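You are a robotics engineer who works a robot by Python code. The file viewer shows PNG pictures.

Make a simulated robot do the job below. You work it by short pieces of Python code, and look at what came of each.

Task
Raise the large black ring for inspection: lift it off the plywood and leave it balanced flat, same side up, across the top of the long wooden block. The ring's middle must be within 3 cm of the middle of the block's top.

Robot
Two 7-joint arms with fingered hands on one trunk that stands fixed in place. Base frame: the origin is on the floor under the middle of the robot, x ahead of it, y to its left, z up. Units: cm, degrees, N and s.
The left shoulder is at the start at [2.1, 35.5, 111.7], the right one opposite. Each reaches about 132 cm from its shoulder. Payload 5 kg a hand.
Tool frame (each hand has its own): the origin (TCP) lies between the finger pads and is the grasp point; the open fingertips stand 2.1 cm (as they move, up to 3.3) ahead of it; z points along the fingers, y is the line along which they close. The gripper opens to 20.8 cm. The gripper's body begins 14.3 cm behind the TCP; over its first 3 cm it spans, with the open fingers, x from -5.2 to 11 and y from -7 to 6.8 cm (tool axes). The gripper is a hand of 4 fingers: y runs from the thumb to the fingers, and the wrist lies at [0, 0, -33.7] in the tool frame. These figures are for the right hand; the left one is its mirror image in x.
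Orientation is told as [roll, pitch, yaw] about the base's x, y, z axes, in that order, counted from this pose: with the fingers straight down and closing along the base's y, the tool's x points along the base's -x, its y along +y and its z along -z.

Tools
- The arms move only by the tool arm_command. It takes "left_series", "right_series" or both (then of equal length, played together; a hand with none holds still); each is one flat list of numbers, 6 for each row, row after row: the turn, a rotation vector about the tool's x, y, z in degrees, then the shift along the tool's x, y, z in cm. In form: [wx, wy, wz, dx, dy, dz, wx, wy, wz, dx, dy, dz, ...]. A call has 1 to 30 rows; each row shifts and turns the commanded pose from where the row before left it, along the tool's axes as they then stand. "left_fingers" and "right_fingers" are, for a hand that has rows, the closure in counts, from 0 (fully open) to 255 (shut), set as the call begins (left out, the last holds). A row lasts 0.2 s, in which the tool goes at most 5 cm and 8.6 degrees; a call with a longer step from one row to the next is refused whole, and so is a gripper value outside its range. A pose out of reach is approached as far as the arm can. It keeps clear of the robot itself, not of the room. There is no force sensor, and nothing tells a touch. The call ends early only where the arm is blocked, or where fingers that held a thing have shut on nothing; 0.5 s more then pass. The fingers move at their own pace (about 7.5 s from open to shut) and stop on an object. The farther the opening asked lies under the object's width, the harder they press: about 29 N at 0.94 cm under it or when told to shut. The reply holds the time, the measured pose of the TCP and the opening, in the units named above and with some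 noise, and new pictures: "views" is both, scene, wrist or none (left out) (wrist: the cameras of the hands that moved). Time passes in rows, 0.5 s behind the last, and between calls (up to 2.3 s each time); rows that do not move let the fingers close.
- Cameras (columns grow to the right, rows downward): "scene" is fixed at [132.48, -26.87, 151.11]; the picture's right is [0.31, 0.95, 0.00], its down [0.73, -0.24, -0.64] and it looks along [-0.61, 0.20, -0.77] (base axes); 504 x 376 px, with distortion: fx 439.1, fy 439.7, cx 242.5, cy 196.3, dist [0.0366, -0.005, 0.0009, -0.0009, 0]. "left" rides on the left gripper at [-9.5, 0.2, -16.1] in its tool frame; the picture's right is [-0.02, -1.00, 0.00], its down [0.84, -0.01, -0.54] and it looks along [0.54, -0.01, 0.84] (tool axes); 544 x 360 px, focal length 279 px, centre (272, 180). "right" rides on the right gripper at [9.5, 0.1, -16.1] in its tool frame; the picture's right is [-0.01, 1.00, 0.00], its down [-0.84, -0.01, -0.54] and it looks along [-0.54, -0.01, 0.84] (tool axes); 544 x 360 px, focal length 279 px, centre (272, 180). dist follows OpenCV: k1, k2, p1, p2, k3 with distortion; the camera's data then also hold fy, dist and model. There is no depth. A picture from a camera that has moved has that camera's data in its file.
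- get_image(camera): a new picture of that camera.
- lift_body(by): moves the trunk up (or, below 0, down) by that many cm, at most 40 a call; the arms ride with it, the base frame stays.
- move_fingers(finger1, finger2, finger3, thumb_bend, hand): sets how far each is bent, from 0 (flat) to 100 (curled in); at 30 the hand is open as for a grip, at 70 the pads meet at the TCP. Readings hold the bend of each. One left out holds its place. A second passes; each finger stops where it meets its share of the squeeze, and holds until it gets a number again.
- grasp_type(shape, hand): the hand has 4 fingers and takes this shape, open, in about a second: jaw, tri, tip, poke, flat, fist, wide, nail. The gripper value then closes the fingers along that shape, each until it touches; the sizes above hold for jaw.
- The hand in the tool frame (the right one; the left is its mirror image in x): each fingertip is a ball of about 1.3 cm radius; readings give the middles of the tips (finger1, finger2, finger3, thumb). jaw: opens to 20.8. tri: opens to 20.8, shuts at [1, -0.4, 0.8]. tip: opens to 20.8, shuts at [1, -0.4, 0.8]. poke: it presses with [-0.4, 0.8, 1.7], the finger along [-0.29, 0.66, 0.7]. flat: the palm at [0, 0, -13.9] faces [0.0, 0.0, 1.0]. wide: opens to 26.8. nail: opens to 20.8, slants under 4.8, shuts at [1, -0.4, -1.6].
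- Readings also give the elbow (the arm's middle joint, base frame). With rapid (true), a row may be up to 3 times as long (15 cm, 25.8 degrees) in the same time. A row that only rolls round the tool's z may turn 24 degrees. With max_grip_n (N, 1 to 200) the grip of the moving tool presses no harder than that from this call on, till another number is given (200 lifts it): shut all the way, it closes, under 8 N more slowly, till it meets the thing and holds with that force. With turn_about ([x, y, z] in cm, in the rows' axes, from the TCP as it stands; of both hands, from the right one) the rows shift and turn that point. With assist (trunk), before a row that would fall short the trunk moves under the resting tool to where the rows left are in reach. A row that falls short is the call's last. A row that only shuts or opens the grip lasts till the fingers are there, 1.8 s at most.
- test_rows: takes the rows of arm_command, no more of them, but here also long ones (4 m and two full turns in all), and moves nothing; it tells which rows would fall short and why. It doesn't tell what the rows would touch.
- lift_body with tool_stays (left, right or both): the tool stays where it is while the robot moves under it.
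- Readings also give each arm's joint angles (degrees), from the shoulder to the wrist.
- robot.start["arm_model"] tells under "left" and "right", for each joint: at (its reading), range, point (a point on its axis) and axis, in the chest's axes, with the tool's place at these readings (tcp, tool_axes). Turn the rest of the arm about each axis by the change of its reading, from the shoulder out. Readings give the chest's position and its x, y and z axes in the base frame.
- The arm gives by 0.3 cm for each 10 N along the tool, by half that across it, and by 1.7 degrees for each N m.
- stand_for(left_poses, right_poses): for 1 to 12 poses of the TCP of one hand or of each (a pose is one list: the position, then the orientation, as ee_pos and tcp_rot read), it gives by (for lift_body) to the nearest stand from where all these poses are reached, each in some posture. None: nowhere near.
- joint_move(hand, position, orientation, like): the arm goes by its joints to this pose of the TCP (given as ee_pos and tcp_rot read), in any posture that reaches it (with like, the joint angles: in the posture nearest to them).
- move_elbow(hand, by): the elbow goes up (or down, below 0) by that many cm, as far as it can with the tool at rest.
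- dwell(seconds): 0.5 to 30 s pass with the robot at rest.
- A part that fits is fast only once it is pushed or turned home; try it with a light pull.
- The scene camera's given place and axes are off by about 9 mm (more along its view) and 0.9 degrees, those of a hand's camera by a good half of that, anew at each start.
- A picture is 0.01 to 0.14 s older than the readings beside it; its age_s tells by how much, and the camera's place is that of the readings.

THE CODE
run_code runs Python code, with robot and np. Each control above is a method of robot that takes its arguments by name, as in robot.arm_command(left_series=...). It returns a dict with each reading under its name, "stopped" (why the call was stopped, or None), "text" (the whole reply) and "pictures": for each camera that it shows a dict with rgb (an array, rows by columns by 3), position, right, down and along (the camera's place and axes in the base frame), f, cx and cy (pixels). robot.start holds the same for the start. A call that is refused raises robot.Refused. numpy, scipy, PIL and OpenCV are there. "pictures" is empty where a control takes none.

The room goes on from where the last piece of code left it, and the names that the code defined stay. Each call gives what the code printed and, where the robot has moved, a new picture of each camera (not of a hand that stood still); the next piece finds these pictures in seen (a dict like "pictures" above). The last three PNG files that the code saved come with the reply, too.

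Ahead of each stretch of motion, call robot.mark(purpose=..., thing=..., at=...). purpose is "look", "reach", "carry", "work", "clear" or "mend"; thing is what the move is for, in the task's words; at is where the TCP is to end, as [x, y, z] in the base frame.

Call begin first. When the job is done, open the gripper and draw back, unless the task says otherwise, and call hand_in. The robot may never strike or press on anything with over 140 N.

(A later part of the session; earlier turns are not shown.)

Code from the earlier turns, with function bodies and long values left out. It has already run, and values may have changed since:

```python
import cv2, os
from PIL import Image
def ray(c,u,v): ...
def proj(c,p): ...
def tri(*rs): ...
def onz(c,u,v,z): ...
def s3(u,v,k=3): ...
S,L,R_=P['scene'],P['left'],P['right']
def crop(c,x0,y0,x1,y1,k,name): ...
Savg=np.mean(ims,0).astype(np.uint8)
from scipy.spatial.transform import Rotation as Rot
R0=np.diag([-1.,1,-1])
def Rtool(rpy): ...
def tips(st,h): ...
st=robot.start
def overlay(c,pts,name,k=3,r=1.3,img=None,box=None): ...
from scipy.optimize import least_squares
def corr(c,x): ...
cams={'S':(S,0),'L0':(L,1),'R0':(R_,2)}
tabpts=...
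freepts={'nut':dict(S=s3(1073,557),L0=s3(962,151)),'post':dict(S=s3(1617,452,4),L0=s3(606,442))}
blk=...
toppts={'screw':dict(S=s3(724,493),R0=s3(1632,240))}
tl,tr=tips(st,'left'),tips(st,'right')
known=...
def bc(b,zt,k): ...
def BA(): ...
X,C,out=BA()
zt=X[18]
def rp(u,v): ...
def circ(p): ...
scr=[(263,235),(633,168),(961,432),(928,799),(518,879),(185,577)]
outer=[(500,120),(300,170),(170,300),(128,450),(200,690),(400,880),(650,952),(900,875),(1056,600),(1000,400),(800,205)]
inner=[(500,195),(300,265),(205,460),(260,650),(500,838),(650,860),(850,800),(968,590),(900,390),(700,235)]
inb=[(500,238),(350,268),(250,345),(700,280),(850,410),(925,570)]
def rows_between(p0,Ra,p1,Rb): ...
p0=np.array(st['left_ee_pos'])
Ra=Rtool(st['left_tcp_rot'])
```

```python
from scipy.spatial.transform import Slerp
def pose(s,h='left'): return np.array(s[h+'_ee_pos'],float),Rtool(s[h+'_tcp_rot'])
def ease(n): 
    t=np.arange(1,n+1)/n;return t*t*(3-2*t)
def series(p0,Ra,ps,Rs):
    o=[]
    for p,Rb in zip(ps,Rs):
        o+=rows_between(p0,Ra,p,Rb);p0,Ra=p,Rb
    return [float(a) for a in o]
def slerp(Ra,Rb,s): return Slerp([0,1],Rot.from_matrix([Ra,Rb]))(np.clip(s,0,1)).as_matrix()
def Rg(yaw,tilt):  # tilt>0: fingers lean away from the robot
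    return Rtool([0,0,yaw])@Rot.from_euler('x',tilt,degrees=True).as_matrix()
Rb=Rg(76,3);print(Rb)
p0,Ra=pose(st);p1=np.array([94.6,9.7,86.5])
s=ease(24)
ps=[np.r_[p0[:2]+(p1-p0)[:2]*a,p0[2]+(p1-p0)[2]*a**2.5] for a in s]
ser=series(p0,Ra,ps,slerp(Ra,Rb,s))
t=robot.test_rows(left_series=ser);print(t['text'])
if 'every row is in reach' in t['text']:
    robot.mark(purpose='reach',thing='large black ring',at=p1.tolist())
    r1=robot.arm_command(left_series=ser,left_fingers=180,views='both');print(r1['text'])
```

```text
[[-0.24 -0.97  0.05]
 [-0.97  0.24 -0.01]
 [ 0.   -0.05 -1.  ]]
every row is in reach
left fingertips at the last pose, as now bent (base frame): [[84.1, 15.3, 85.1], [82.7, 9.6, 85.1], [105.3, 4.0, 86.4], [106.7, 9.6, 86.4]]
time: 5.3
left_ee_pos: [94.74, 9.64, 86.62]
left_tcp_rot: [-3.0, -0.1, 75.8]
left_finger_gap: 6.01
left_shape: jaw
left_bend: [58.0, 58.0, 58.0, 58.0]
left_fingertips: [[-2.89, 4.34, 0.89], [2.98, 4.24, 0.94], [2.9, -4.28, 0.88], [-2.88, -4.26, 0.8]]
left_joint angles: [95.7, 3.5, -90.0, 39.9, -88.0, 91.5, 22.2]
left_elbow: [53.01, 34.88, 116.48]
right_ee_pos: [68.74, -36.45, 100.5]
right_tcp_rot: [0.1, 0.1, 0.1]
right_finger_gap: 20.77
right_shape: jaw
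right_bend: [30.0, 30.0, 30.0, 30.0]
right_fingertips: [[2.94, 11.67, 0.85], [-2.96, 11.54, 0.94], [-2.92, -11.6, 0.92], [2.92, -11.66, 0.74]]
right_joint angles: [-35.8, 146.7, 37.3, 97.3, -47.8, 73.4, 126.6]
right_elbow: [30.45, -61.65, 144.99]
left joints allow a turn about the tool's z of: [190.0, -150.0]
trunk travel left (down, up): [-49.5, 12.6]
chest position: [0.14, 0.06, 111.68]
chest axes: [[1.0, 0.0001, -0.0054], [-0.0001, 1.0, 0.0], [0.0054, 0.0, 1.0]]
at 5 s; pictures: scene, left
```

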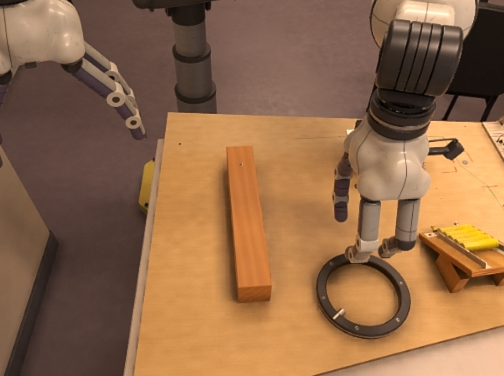

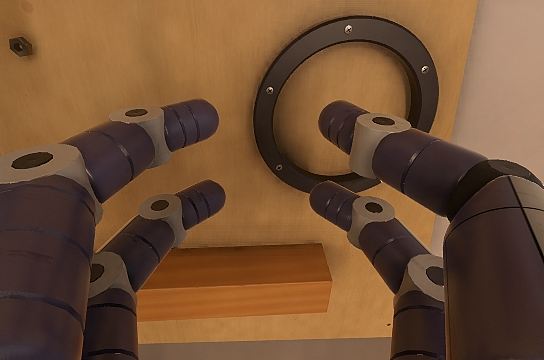

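```python
def avgcam(n,k=5):
    cs=[robot.get_image(camera=n)['pictures'][n] for i in range(k)]
    c=dict(cs[0]);c['rgb']=np.mean([a['rgb'].astype(float) for a in cs],0).astype(np.uint8)
    for f in ('position','right','down','along'): c[f]=np.mean([a[f] for a in cs],0)
    return c
L1=avgcam('left');S1=avgcam('scene')
print(L1['position'],r1['pictures']['left']['position'],L1['along'])
def gam(im,g=.6): return (255*(im/255.)**g).astype(np.uint8)
crop(gam(L1['rgb']),240,0,450,210,6,'a.png');crop(gam(L1['rgb'],.8),0,0,544,360,3,'b.png')
overlay(corr(S1,X[:6]),tips(r1,'left'),'c.png',k=8,box=(305,170,445,345))
```

```text
[ 96.05  19.12 102.41] [ 96.05  19.12 102.41] [-0.08 -0.53 -0.84]
at 5 s; pictures: a.png, b.png, c.png
```

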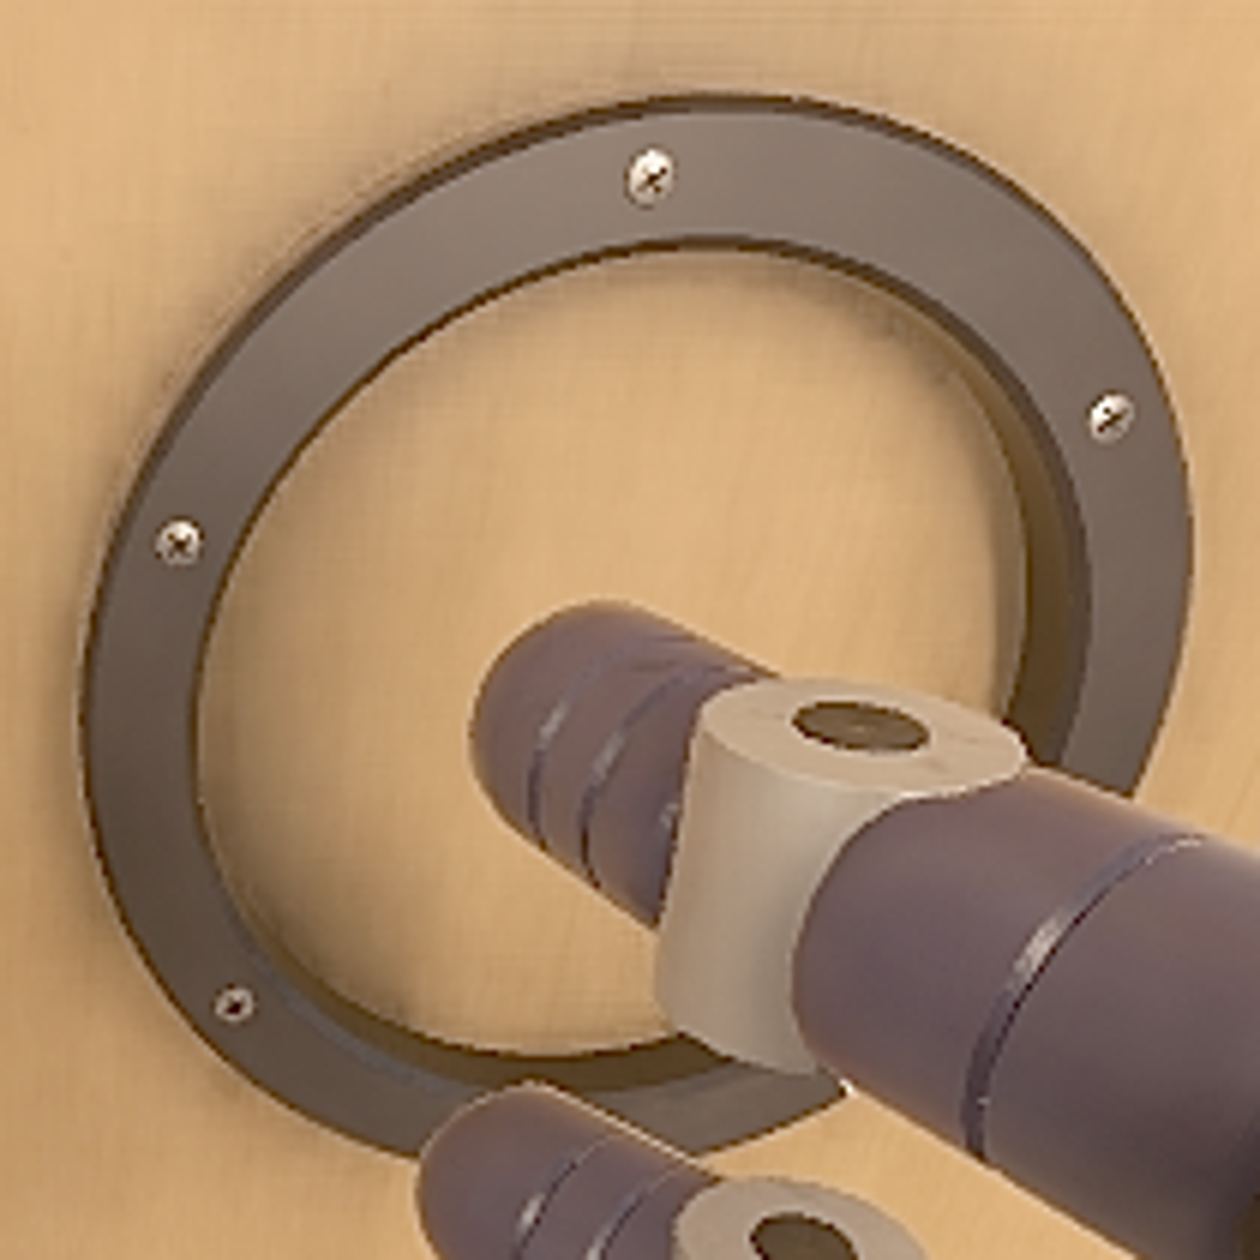

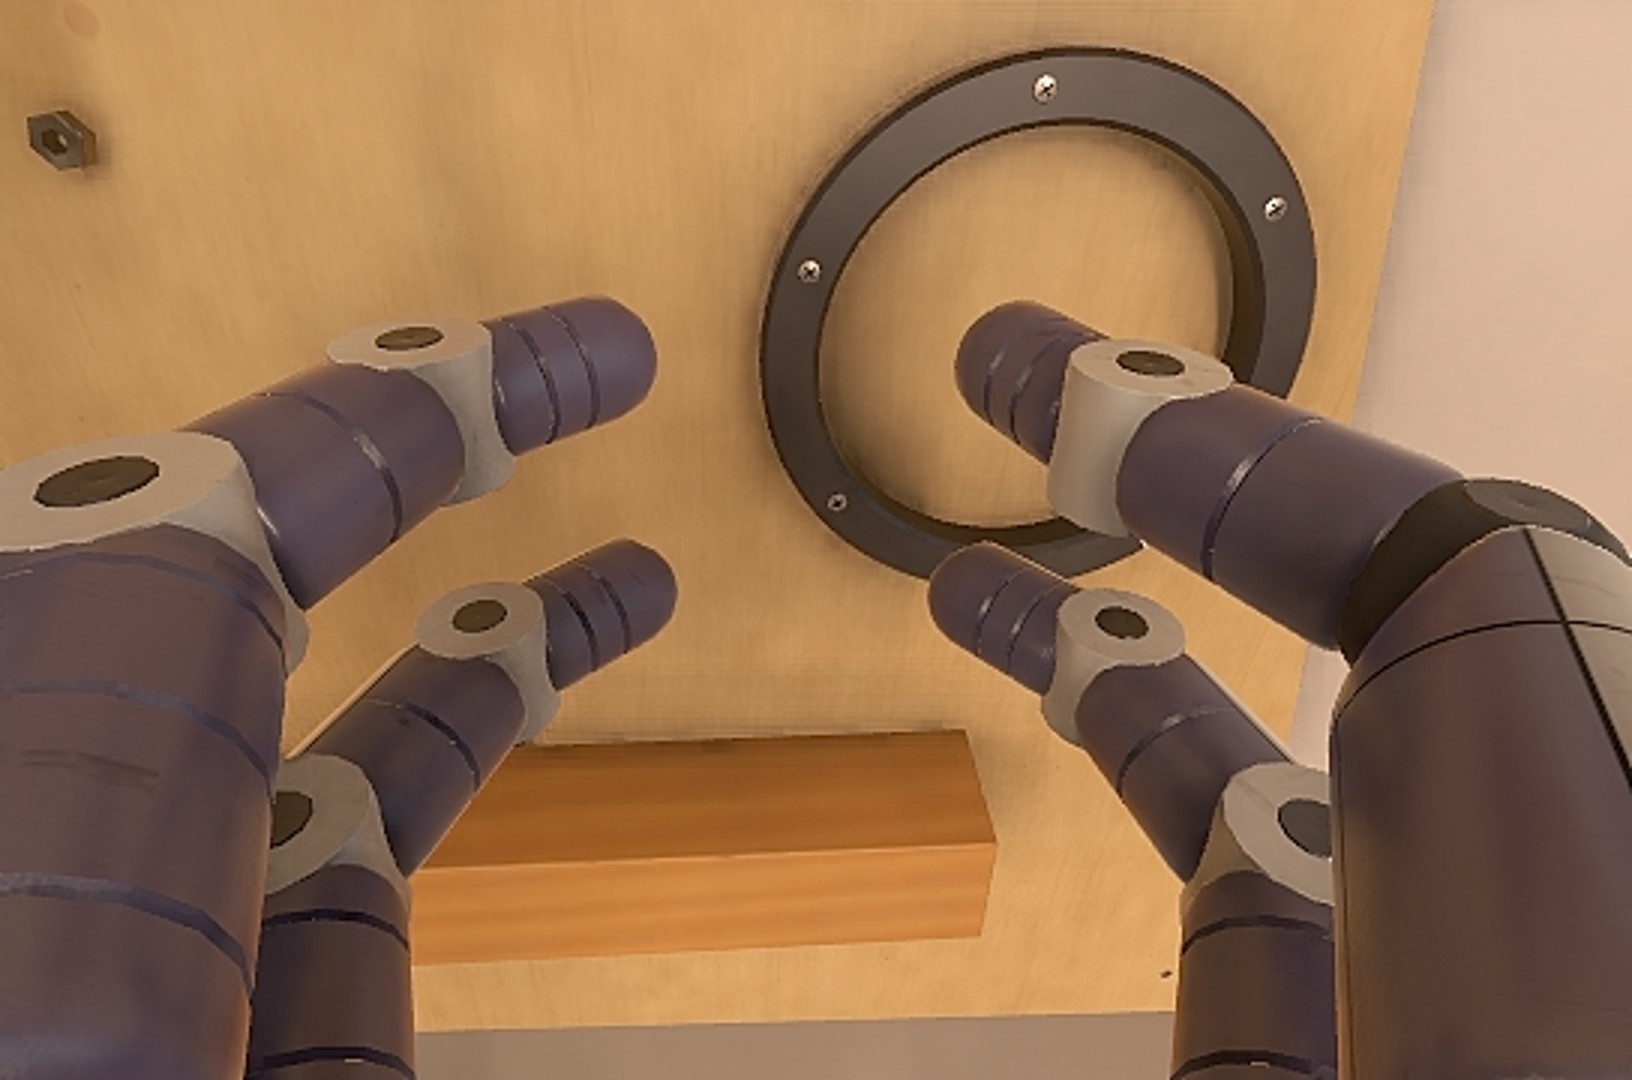

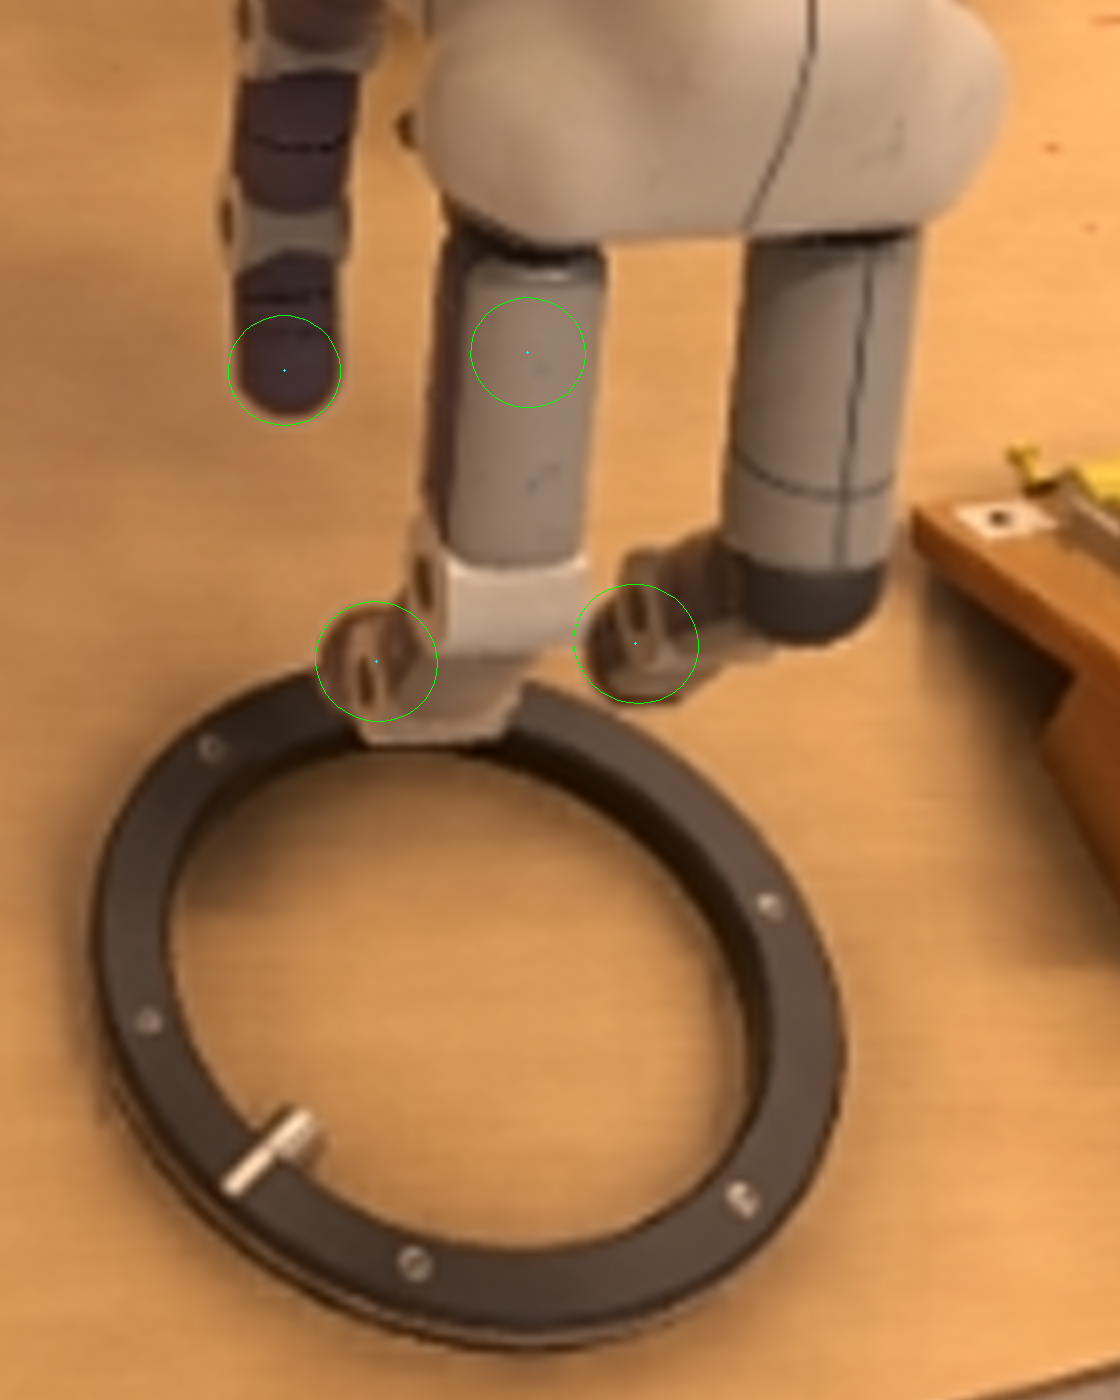

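```python
cams['L1']=(L1,1)
def ap(u,v): return (240+(u+.5)/6-.5,(v+.5)/6-.5)
tabpts['spot']['L1']=s3(81,20)
tabpts['hole']=dict(R0=s3(888,793),L1=s3(1166,974))
freepts['nut']['L1']=s3(57,140)
for n,a,b in [('s0',scr[0],(233,1003)),('s1',scr[1],(179,542)),('s2',scr[2],(650,176)),('s3',scr[3],(1110,416))]:
    freepts[n]=dict(S=rp(*a),L1=ap(*b))
blk[(1,1,0)]['L1']=s3(965,730);blk[(1,1,1)]['L1']=s3(997,843);blk[(1,-1,1)]['L1']=s3(980,935)
t1=tips(r1,'left')
known.append(('S',t1[1],(305+287.5/8-.5,170+364.5/8-.5),1.0))
X,C,out=BA();zt=X[18]
ztop=np.mean([out[f's{i}'][2] for i in range(4)])-.1
print('top',ztop)
c=C['L1']
print('inner bottom',circ([onz(c,*ap(*q),zt) for q in [(1027,580),(1015,480),(1005,715),(560,1055),(660,1040),(450,1045),(985,400)]]),circ([onz(C['S'],*rp(*q),zt) for q in inb]))
for dz in (0,.2):
    print('outer',circ([onz(c,*ap(*q),ztop-dz) for q in [(720,93),(400,190),(200,365),(80,700),(120,910),(300,1110),(780,1125),(1150,765),(1193,540),(1130,300),(950,135)]]))
print('inner top',circ([onz(c,*ap(*q),ztop) for q in [(700,233),(400,345),(230,555),(187,720),(1091,590),(1040,400),(900,275)]]))
print('inner chamf',circ([onz(c,*ap(*q),ztop-.2) for q in [(700,251),(400,357),(236,560),(197,720),(1071,590),(560,1090)]]))
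print(circ([onz(C['S'],*rp(*q),ztop+.1) for q in scr]),circ([out[f's{i}'] for i in range(4)]))
```

```text
disc S [78.44 48.22 76.17] [0.35 0.36]
disc L0 [78.44 48.22 76.17] [0.11 0.17]
gc S [68.98 48.75 76.17] [-0.17 -0.06]
gc L0 [68.98 48.75 76.17] [-0.07 -0.05]
ge S [57.88 12.82 76.17] [-0.17 -0.06]
ge L0 [57.88 12.82 76.17] [-0.09 -0.1 ]
red S [80.32 44.39 76.17] [ 0.45 -0.27]
red L0 [80.32 44.39 76.17] [ 0.21 -0.02]
red2 S [71.46 43.31 76.17] [-0.87 -0.3 ]
red2 L0 [71.46 43.31 76.17] [-0.31 -0.26]
red3 S [75.42 50.77 76.17] [-0.86  0.02]
red3 L0 [75.42 50.77 76.17] [-0.32 -0.11]
spot S [79.5  22.39 76.17] [ 0.27 -0.08]
spot L0 [79.5  22.39 76.17] [ 0.28 -0.03]
spot L1 [79.5  22.39 76.17] [-0.07 -0.03]
hole R0 [106.35 -32.18  76.17] [ 0.24 -0.45]
hole L1 [106.35 -32.18  76.17] [0.32 0.38]
screw S [68.02 -4.7  82.03] [0.37 0.68]
screw R0 [68.02 -4.7  82.03] [-0.11 -0.34]
nut S [77.43 20.13 76.67] [ 0.39 -0.36]
nut L0 [77.43 20.13 76.67] [-0.02  0.19]
nut L1 [77.43 20.13 76.67] [0.18 0.03]
post S [69.49 33.42 87.91] [0.31 0.22]
post L0 [69.49 33.42 87.91] [0.1  0.14]
s0 S [94.93  4.69 77.91] [0.02 0.03]
s0 L1 [94.93  4.69 77.91] [-0.01  0.01]
s1 S [95.84 12.27 77.93] [0.23 0.18]
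s1 L1 [95.84 12.27 77.93] [-0.09  0.09]
s2 S [102.86  15.27  77.87] [0.3 0.1]
s2 L1 [102.86  15.27  77.87] [-0.08  0.09]
s3 S [108.99  10.72  77.91] [-0.07 -0.02]
s3 L1 [108.99  10.72  77.91] [ 0.02 -0.02]
(-1, -1, 1) S [61.43 -6.21 82.03] [ 0.23 -0.28]
(-1, 1, 1) S [62.85 -0.45 82.03] [-0.06 -0.13]
(1, -1, 1) S [ 96.33 -14.78  82.03] [ 0.04 -0.27]
(1, -1, 1) R0 [ 96.33 -14.78  82.03] [-0.04  0.45]
(1, -1, 1) L1 [ 96.33 -14.78  82.03] [-0.11 -0.14]
(1, 1, 1) S [97.75 -9.02 82.03] [-0.31 -0.06]
(1, 1, 1) L1 [97.75 -9.02 82.03] [ 0.04 -0.19]
(1, -1, 0) S [ 96.33 -14.78  76.17] [-0.26  0.06]
(1, -1, 0) R0 [ 96.33 -14.78  76.17] [ 0.03 -0.04]
(1, 1, 0) S [97.75 -9.02 76.17] [-0.12  0.05]
(1, 1, 0) L1 [97.75 -9.02 76.17] [ 0.03 -0.24]
(-1, -1, 0) R0 [61.43 -6.21 76.17] [-0.15  0.1 ]
(-1, 1, 0) L0 [62.85 -0.45 76.17] [-0.04  0.08]
k S [70.38 14.61 98.04] [0.24 0.36]
k S [76.17 14.68 98.06] [ 0.28 -0.07]
k S [70.35 38.12 98.15] [ 0.01 -0.11]
k S [76.13 38.01 98.07] [-0.9  -0.04]
k S [ 71.67 -24.91  99.57] [0.52 1.05]
k S [89.95  7.78 85.45] [-0.11  0.85]
[[ 0.65 -0.1  -0.02  0.62  0.34  0.04]
 [ 0.2   0.05  0.48 -0.2   0.11  0.21]
 [-0.18  0.01  0.7  -0.08 -0.16 -0.09]]
zt,block [ 76.17  79.59  -7.62 -13.8   35.94   5.93   5.86] [0.19 0.15 0.12 0.23 0.14 0.08 0.07]
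top 77.80399600054045
inner bottom (array([101.91,   7.68]), np.float64(6.857749223537614), np.float64(0.014835622733017535)) (array([101.86,   7.78]), np.float64(6.724641049959556), np.float64(0.05782683847564291))
outer (array([101.96,   7.77]), np.float64(8.475601170291421), np.float64(0.033006781221529134))
outer (array([102.01,   7.68]), np.float64(8.545534181573405), np.float64(0.03327912339020494))
inner top (array([102.01,   7.64]), np.float64(6.949469567598649), np.float64(0.018599467542946124))
inner chamf (array([101.97,   7.68]), np.float64(6.72627816288123), np.float64(0.02894507468340351))
(array([101.95,   7.69]), np.float64(7.635520756224785), np.float64(0.035857344709319325)) (array([101.97,   7.68]), np.float64(7.6514143544906705), np.float64(0.0036544806366428204))
at 5 s; pictures: none, as the robot has not moved
```

```python
def show(r,h='left'):
    print(r['stopped'],r['time'],*[f"\n {k}: {r[h+'_'+k]}" for k in ('ee_pos','tcp_rot','finger_gap','bend','fingertips','joint angles')])
    print(tips(r,h))
rc=np.array([101.97,7.68]);u=np.array([np.cos(np.radians(-14)),np.sin(np.radians(-14))])
pg=np.r_[rc-6.99*u,78.27]
p0,Ra=pose(r1);Rb=Rg(76,0)
s=ease(12);s2=np.clip(s*1.4,0,1)
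ps=[np.r_[p0[:2]+(pg-p0)[:2]*b,p0[2]+(pg-p0)[2]*a] for a,b in zip(s,s2)]
ser=series(p0,Ra,ps,slerp(Ra,Rb,s2))
t=robot.test_rows(left_series=ser);print(t['text'])
if 'every row is in reach' in t['text']:
    robot.mark(purpose='reach',thing='large black ring',at=pg.tolist())
    r2=robot.arm_command(left_series=ser,left_fingers=208,views='both');print(pg);show(r2)
    crop(gam(r2['pictures']['left']['rgb'],.7),130,0,544,330,4,'a.png')
    crop(gam(r2['pictures']['scene']['rgb'],.8),300,200,430,345,8,'b.png')
```

```text
every row is in reach
left fingertips at the last pose, as now bent (base frame): [[91.6, 13.2, 77.3], [90.3, 7.6, 77.3], [98.6, 5.5, 77.3], [100.0, 11.1, 77.4]]
[95.19  9.37 78.27]
None 8.2 
 ee_pos: [94.96, 9.23, 78.57] 
 tcp_rot: [0.1, 0.2, 76.1] 
 finger_gap: 3.92 
 bend: [63.0, 63.0, 63.0, 62.0] 
 fingertips: [[-2.94, 3.06, 0.79], [2.99, 3.03, 0.78], [2.89, -3.11, 0.8], [-2.96, -3.19, 0.81]] 
 joint angles: [90.9, -1.0, -91.2, 30.6, -88.4, 89.8, 17.8]
[[92.69 12.82 77.78]
 [91.3   7.05 77.81]
 [97.28  5.68 77.77]
 [98.77 11.33 77.74]]
at 8 s; pictures: scene, left, a.png, b.png
```

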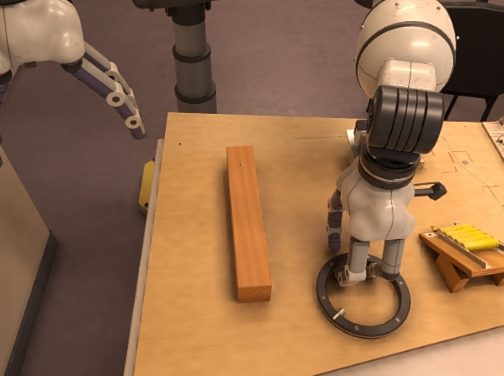

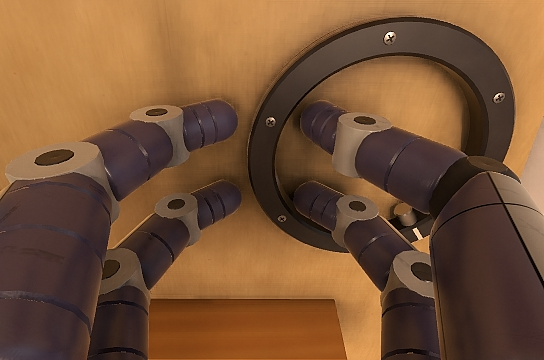

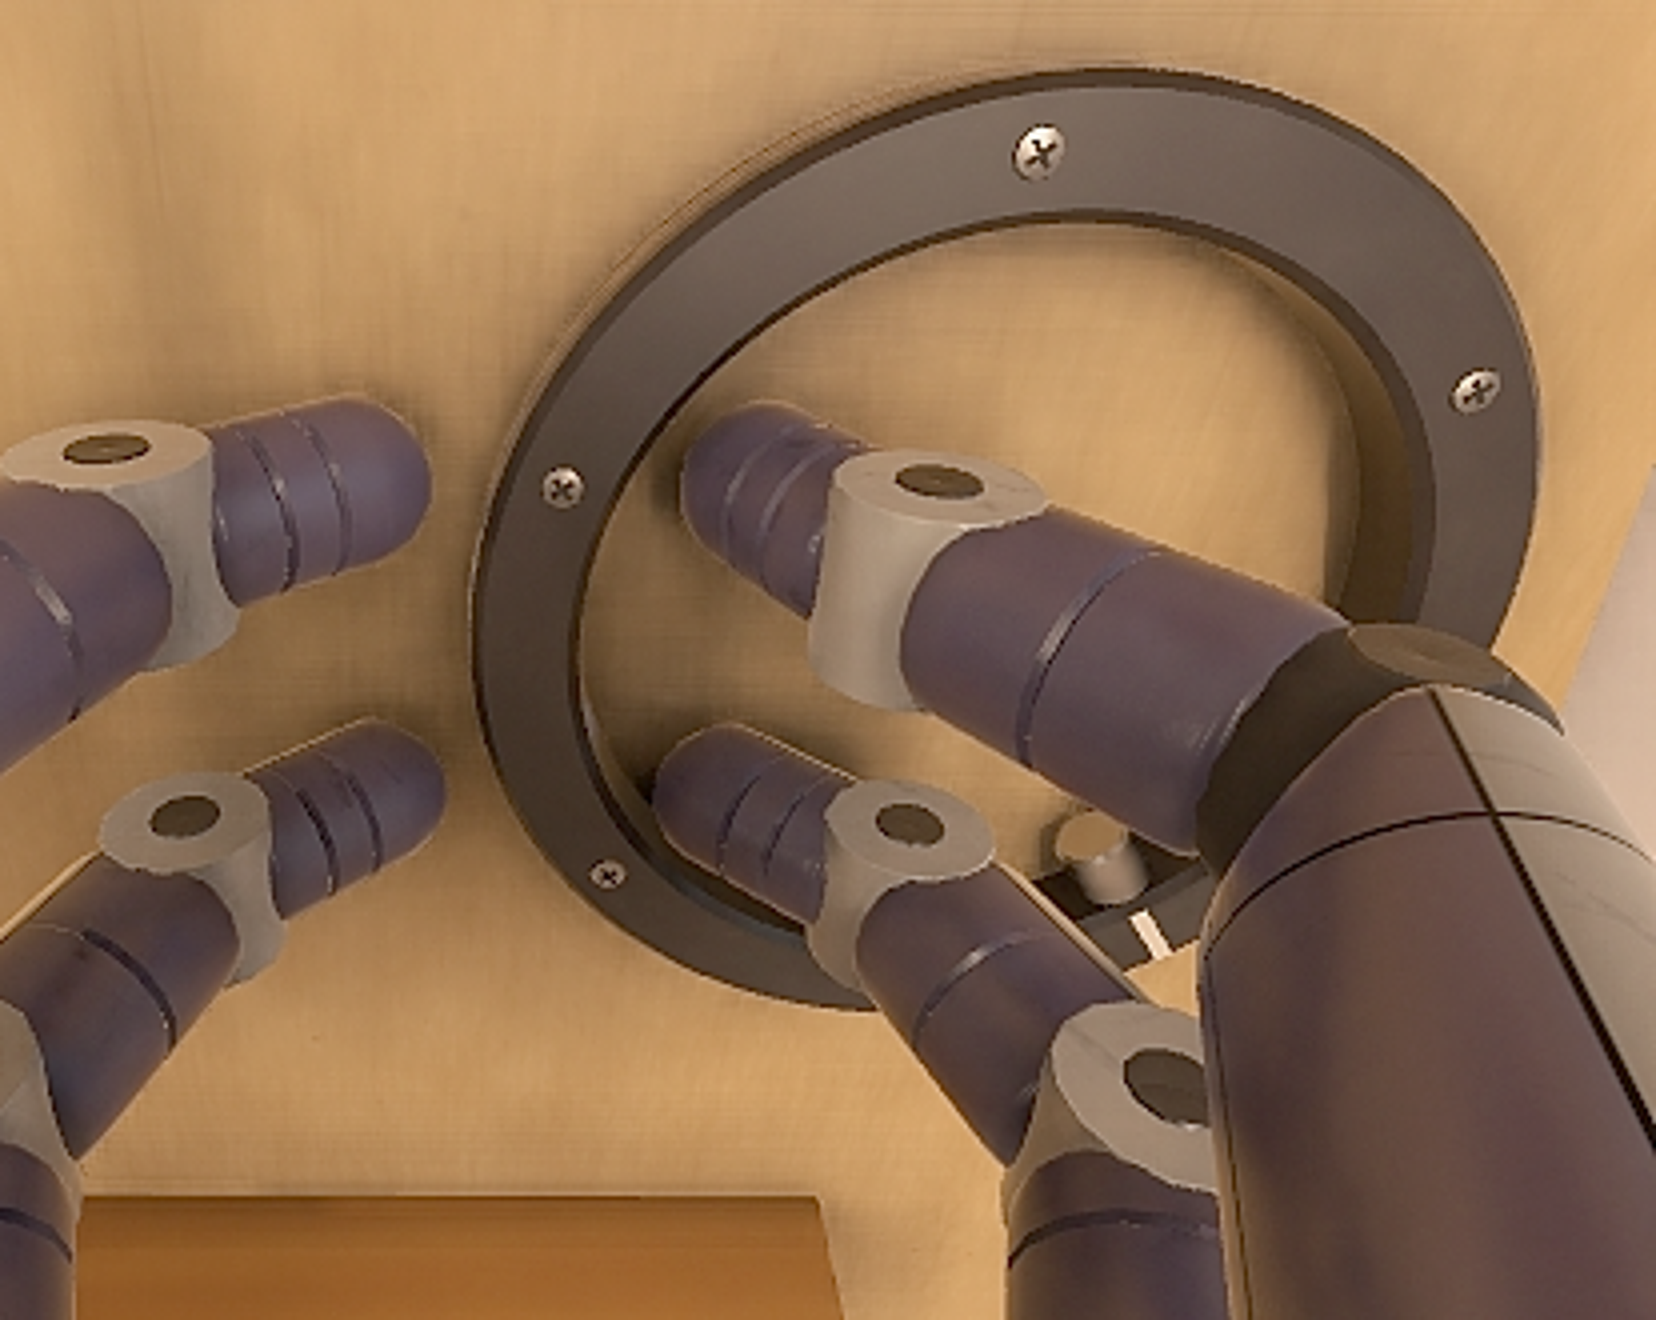

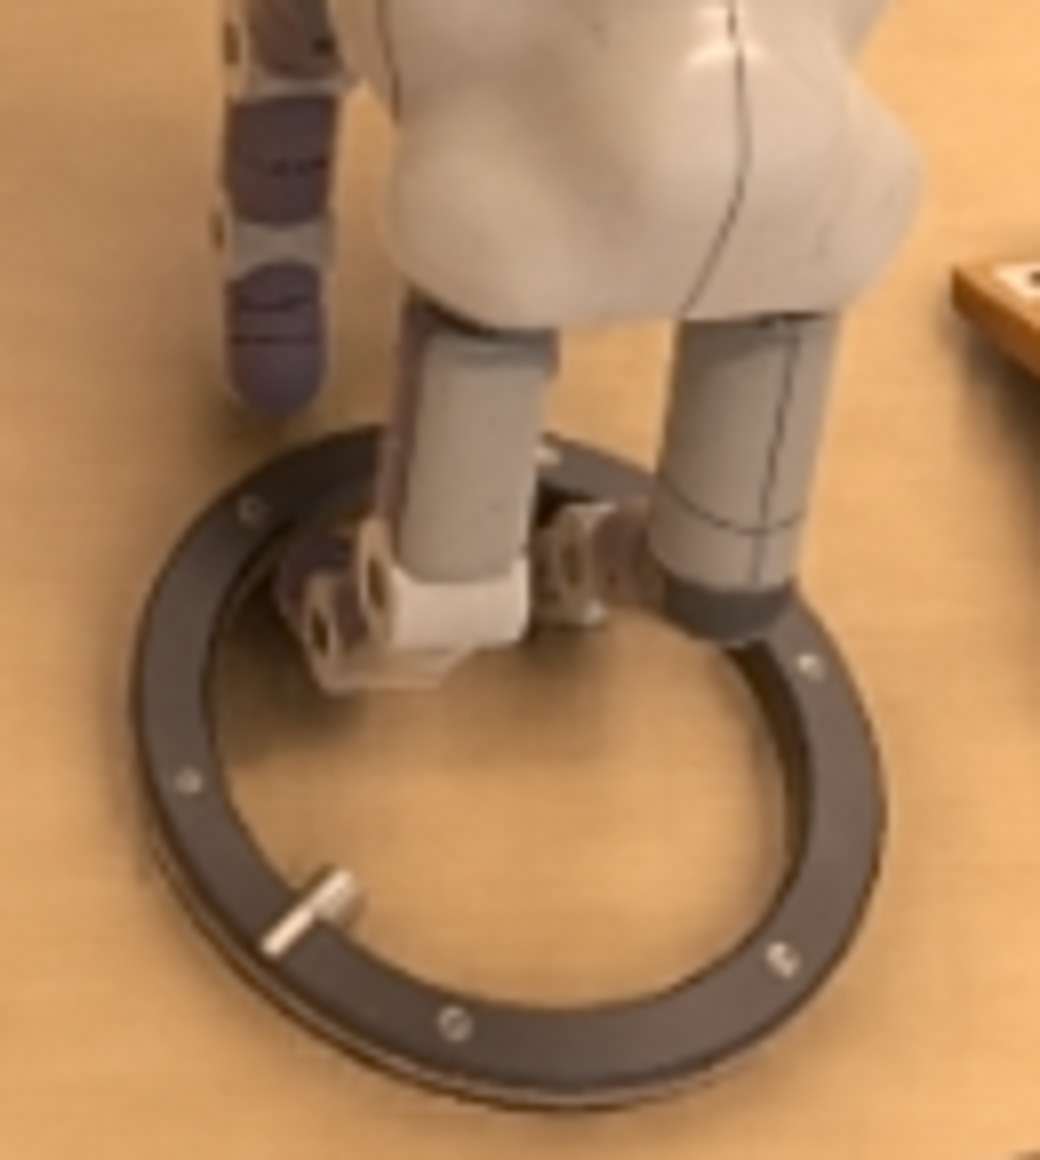

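```python
g=robot.get_image(camera='left');print(g['text'],g.keys())
L2=avgcam('left');print(L2['position'],r2['pictures']['left']['position'])
cams['L2']=(r2['pictures']['left'],1)
def bp(u,v): return (130+(u+.5)/4-.5,(v+.5)/4-.5)
for n,b in [('s0',(608,875)),('s1',(562,488)),('s2',(1040,152)),('s3',(1477,391))]: freepts[n]['L2']=bp(*b)
blk[(1,1,0)]['L2']=bp(818,1196)
import io,contextlib
with contextlib.redirect_stdout(io.StringIO()) as f: X2,C2,out2=BA()
print('\n'.join(l for l in f.getvalue().split('\n') if 'L2' in l or 'zt' in l),X2[:18].reshape(3,6))
```

```text
taken dict_keys(['stopped', 'text', 'taken', 'pictures'])
[97.27 18.63 94.4 ] [97.27 18.63 94.4 ]
s0 L2 [94.93  4.8  77.99] [-0.35 -0.51]
s1 L2 [95.81 12.36 77.94] [-0.31 -0.28]
s2 L2 [102.8   15.37  77.92] [-0.5  -0.16]
s3 L2 [108.91  10.84  78.  ] [-0.4  -0.37]
(1, 1, 0) L2 [97.74 -8.89 76.2 ] [-0.62 -0.36]
zt,block [ 76.2   79.65  -7.54 -13.65  35.8    5.92   5.79] [0.18 0.15 0.12 0.23 0.13 0.08 0.06] [[ 0.87 -0.35  0.17  0.44  0.26 -0.03]
 [-0.05 -0.14  0.57 -0.29  0.48  0.28]
 [-0.05  0.02  0.89 -0.15 -0.1  -0.13]]
at 8 s; pictures: none, as the robot has not moved
```

```python
robot.mark(purpose='reach',thing='large black ring',at=pg.tolist())
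p0,Ra=pose(r2)
d=Ra.T@np.array([0.12,0.08,-0.22])
r3=robot.arm_command(left_series=[0,0,0,*map(float,d/2)]*2+[0]*6,left_fingers=217,views='wrist');show(r3)
```

```text
None 9.3 
 ee_pos: [95.12, 9.4, 78.35] 
 tcp_rot: [-0.3, 0.1, 76.2] 
 finger_gap: 3.17 
 bend: [67.0, 67.0, 67.0, 64.0] 
 fingertips: [[-2.9, 2.28, 0.61], [2.83, 2.33, 0.65], [2.91, -2.33, 0.62], [-2.92, -2.47, 0.54]] 
 joint angles: [90.8, -1.0, -91.3, 30.6, -88.6, 89.4, 17.7]
[[93.6  12.76 77.72]
 [92.19  7.21 77.69]
 [96.69  6.02 77.75]
 [98.22 11.64 77.82]]
at 9 s; pictures: scene, left
```

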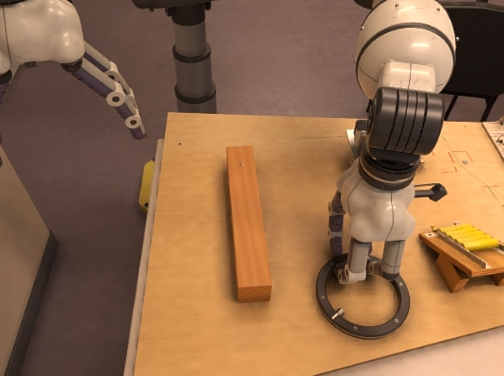

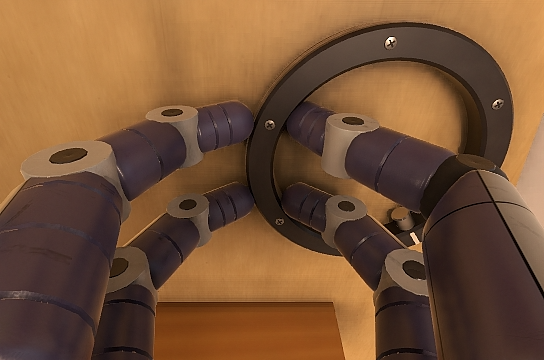

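```python
L3=avgcam('left');S3=avgcam('scene')
crop(gam(L3['rgb'],.6),130,0,544,330,4,'a.png')
crop(gam(S3['rgb'],.8),300,200,430,345,8,'b.png')
# distal knuckle places in the tool frame
def toolpt(c,r,uv,xt):
    p,Rt=pose(r);o,d=ray(corr(c,X[6:12]),*uv);o=Rt.T@(o-p);d=Rt.T@d
    return o+d*(xt-o[0])/d[0]
print(toolpt(r2['pictures']['left'],r2,bp(106,449),-4.3),toolpt(r2['pictures']['left'],r2,bp(938,482),-4.3))
print(toolpt(L3,r3,(172,113),-4.3),toolpt(L3,r3,(353,121),-4.3))
```

```text
[-4.3   5.71 -1.34] [-4.3  -4.93 -2.16]
[-4.3   4.74 -1.78] [-4.3  -4.29 -2.67]
at 9 s; pictures: a.png, b.png
```

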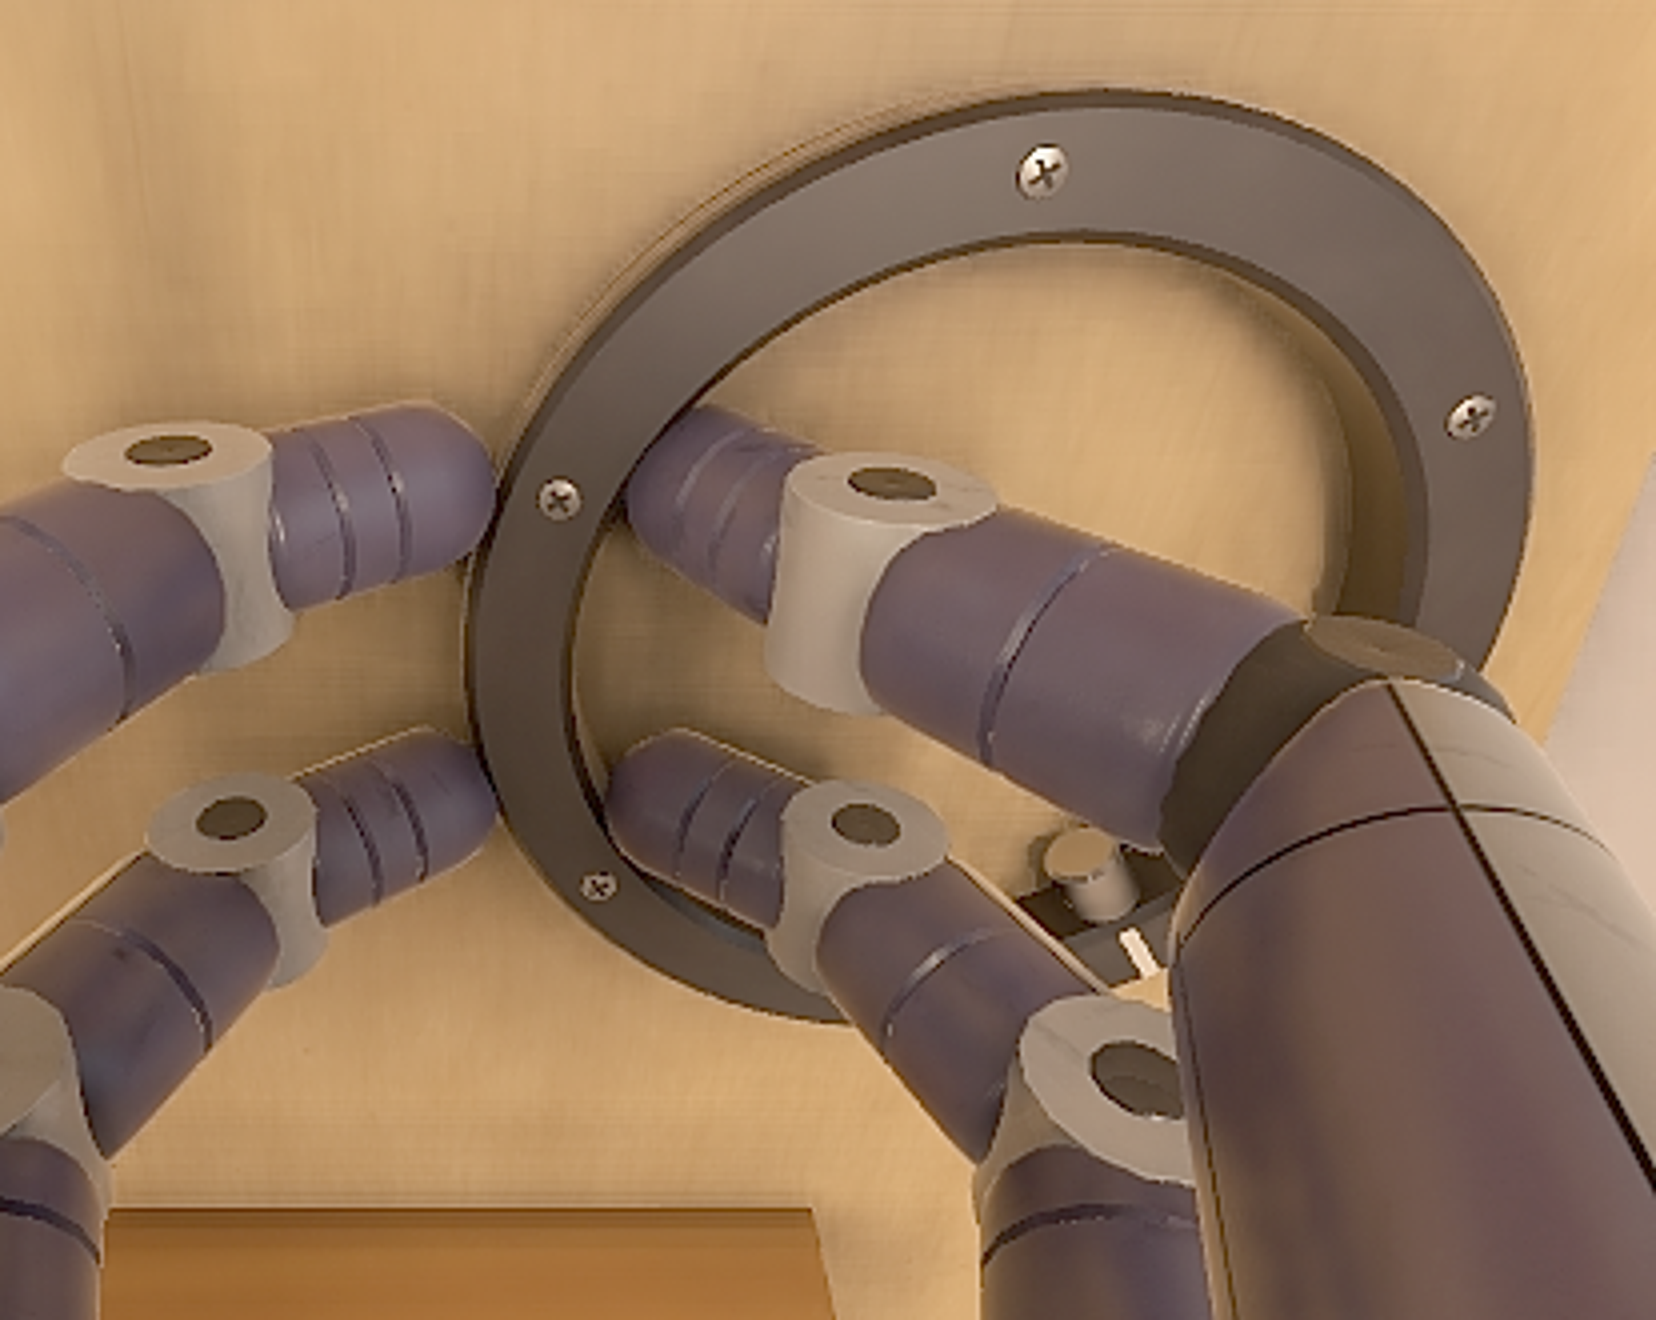

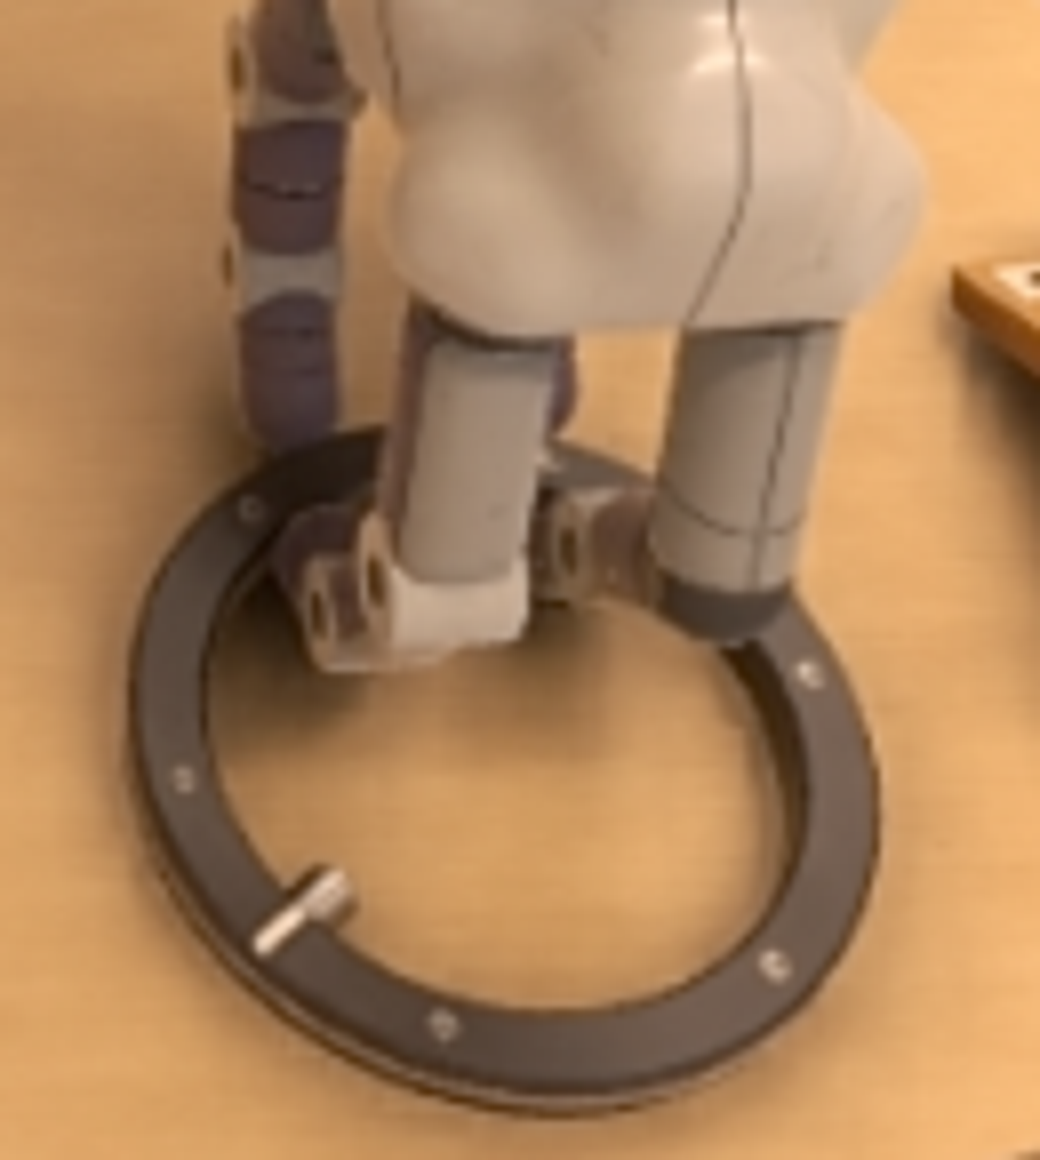

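```python
r4=robot.arm_command(left_series=[0]*6,left_fingers=255,views='wrist');show(r4)
```

```text
None 9.9 
 ee_pos: [95.42, 9.32, 78.28] 
 tcp_rot: [-0.5, 0.0, 76.1] 
 finger_gap: 2.84 
 bend: [68.0, 68.0, 68.0, 65.0] 
 fingertips: [[-2.94, 1.9, 0.49], [2.88, 2.08, 0.65], [2.9, -2.16, 0.6], [-2.86, -2.22, 0.59]] 
 joint angles: [90.8, -0.9, -91.4, 30.8, -88.7, 89.2, 17.7]
[[94.29 12.63 77.77]
 [92.71  7.02 77.61]
 [96.83  5.98 77.7 ]
 [98.27 11.56 77.71]]
at 10 s; pictures: scene, left
```

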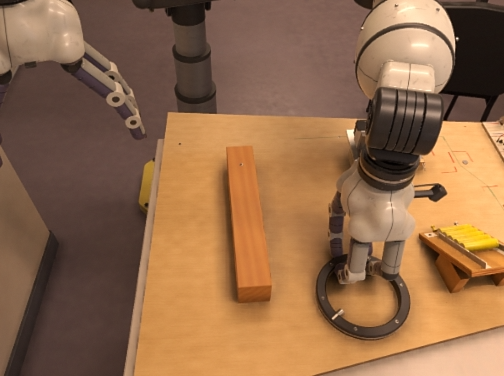

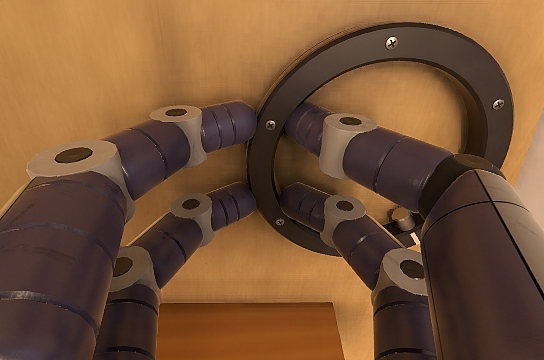

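```python
L4=avgcam('left')
robot.mark(purpose='carry',thing='large black ring',at=[95.3,9.3,80.8])
dz=np.diff(np.r_[0,ease(7)])*2.8
r5=robot.arm_command(left_series=[float(a) for z in dz for a in (0,0,0,0,0,-z)],views='both');show(r5)
L5=avgcam('left');S5=avgcam('scene')
crop(gam(L5['rgb'],.6),130,0,544,330,4,'a.png')
crop(gam(S5['rgb'],.8),300,200,430,345,8,'b.png')
```

```text
None 11.7 
 ee_pos: [95.13, 9.36, 80.82] 
 tcp_rot: [0.1, 0.3, 76.2] 
 finger_gap: 2.81 
 bend: [68.0, 68.0, 68.0, 65.0] 
 fingertips: [[-2.94, 1.9, 0.49], [2.88, 2.08, 0.65], [2.9, -2.16, 0.6], [-2.86, -2.22, 0.59]] 
 joint angles: [92.2, -1.8, -90.8, 28.7, -88.0, 91.2, 16.7]
[[93.98 12.67 80.32]
 [92.42  7.06 80.19]
 [96.53  6.03 80.23]
 [97.97 11.61 80.21]]
at 12 s; pictures: scene, left, a.png, b.png
```

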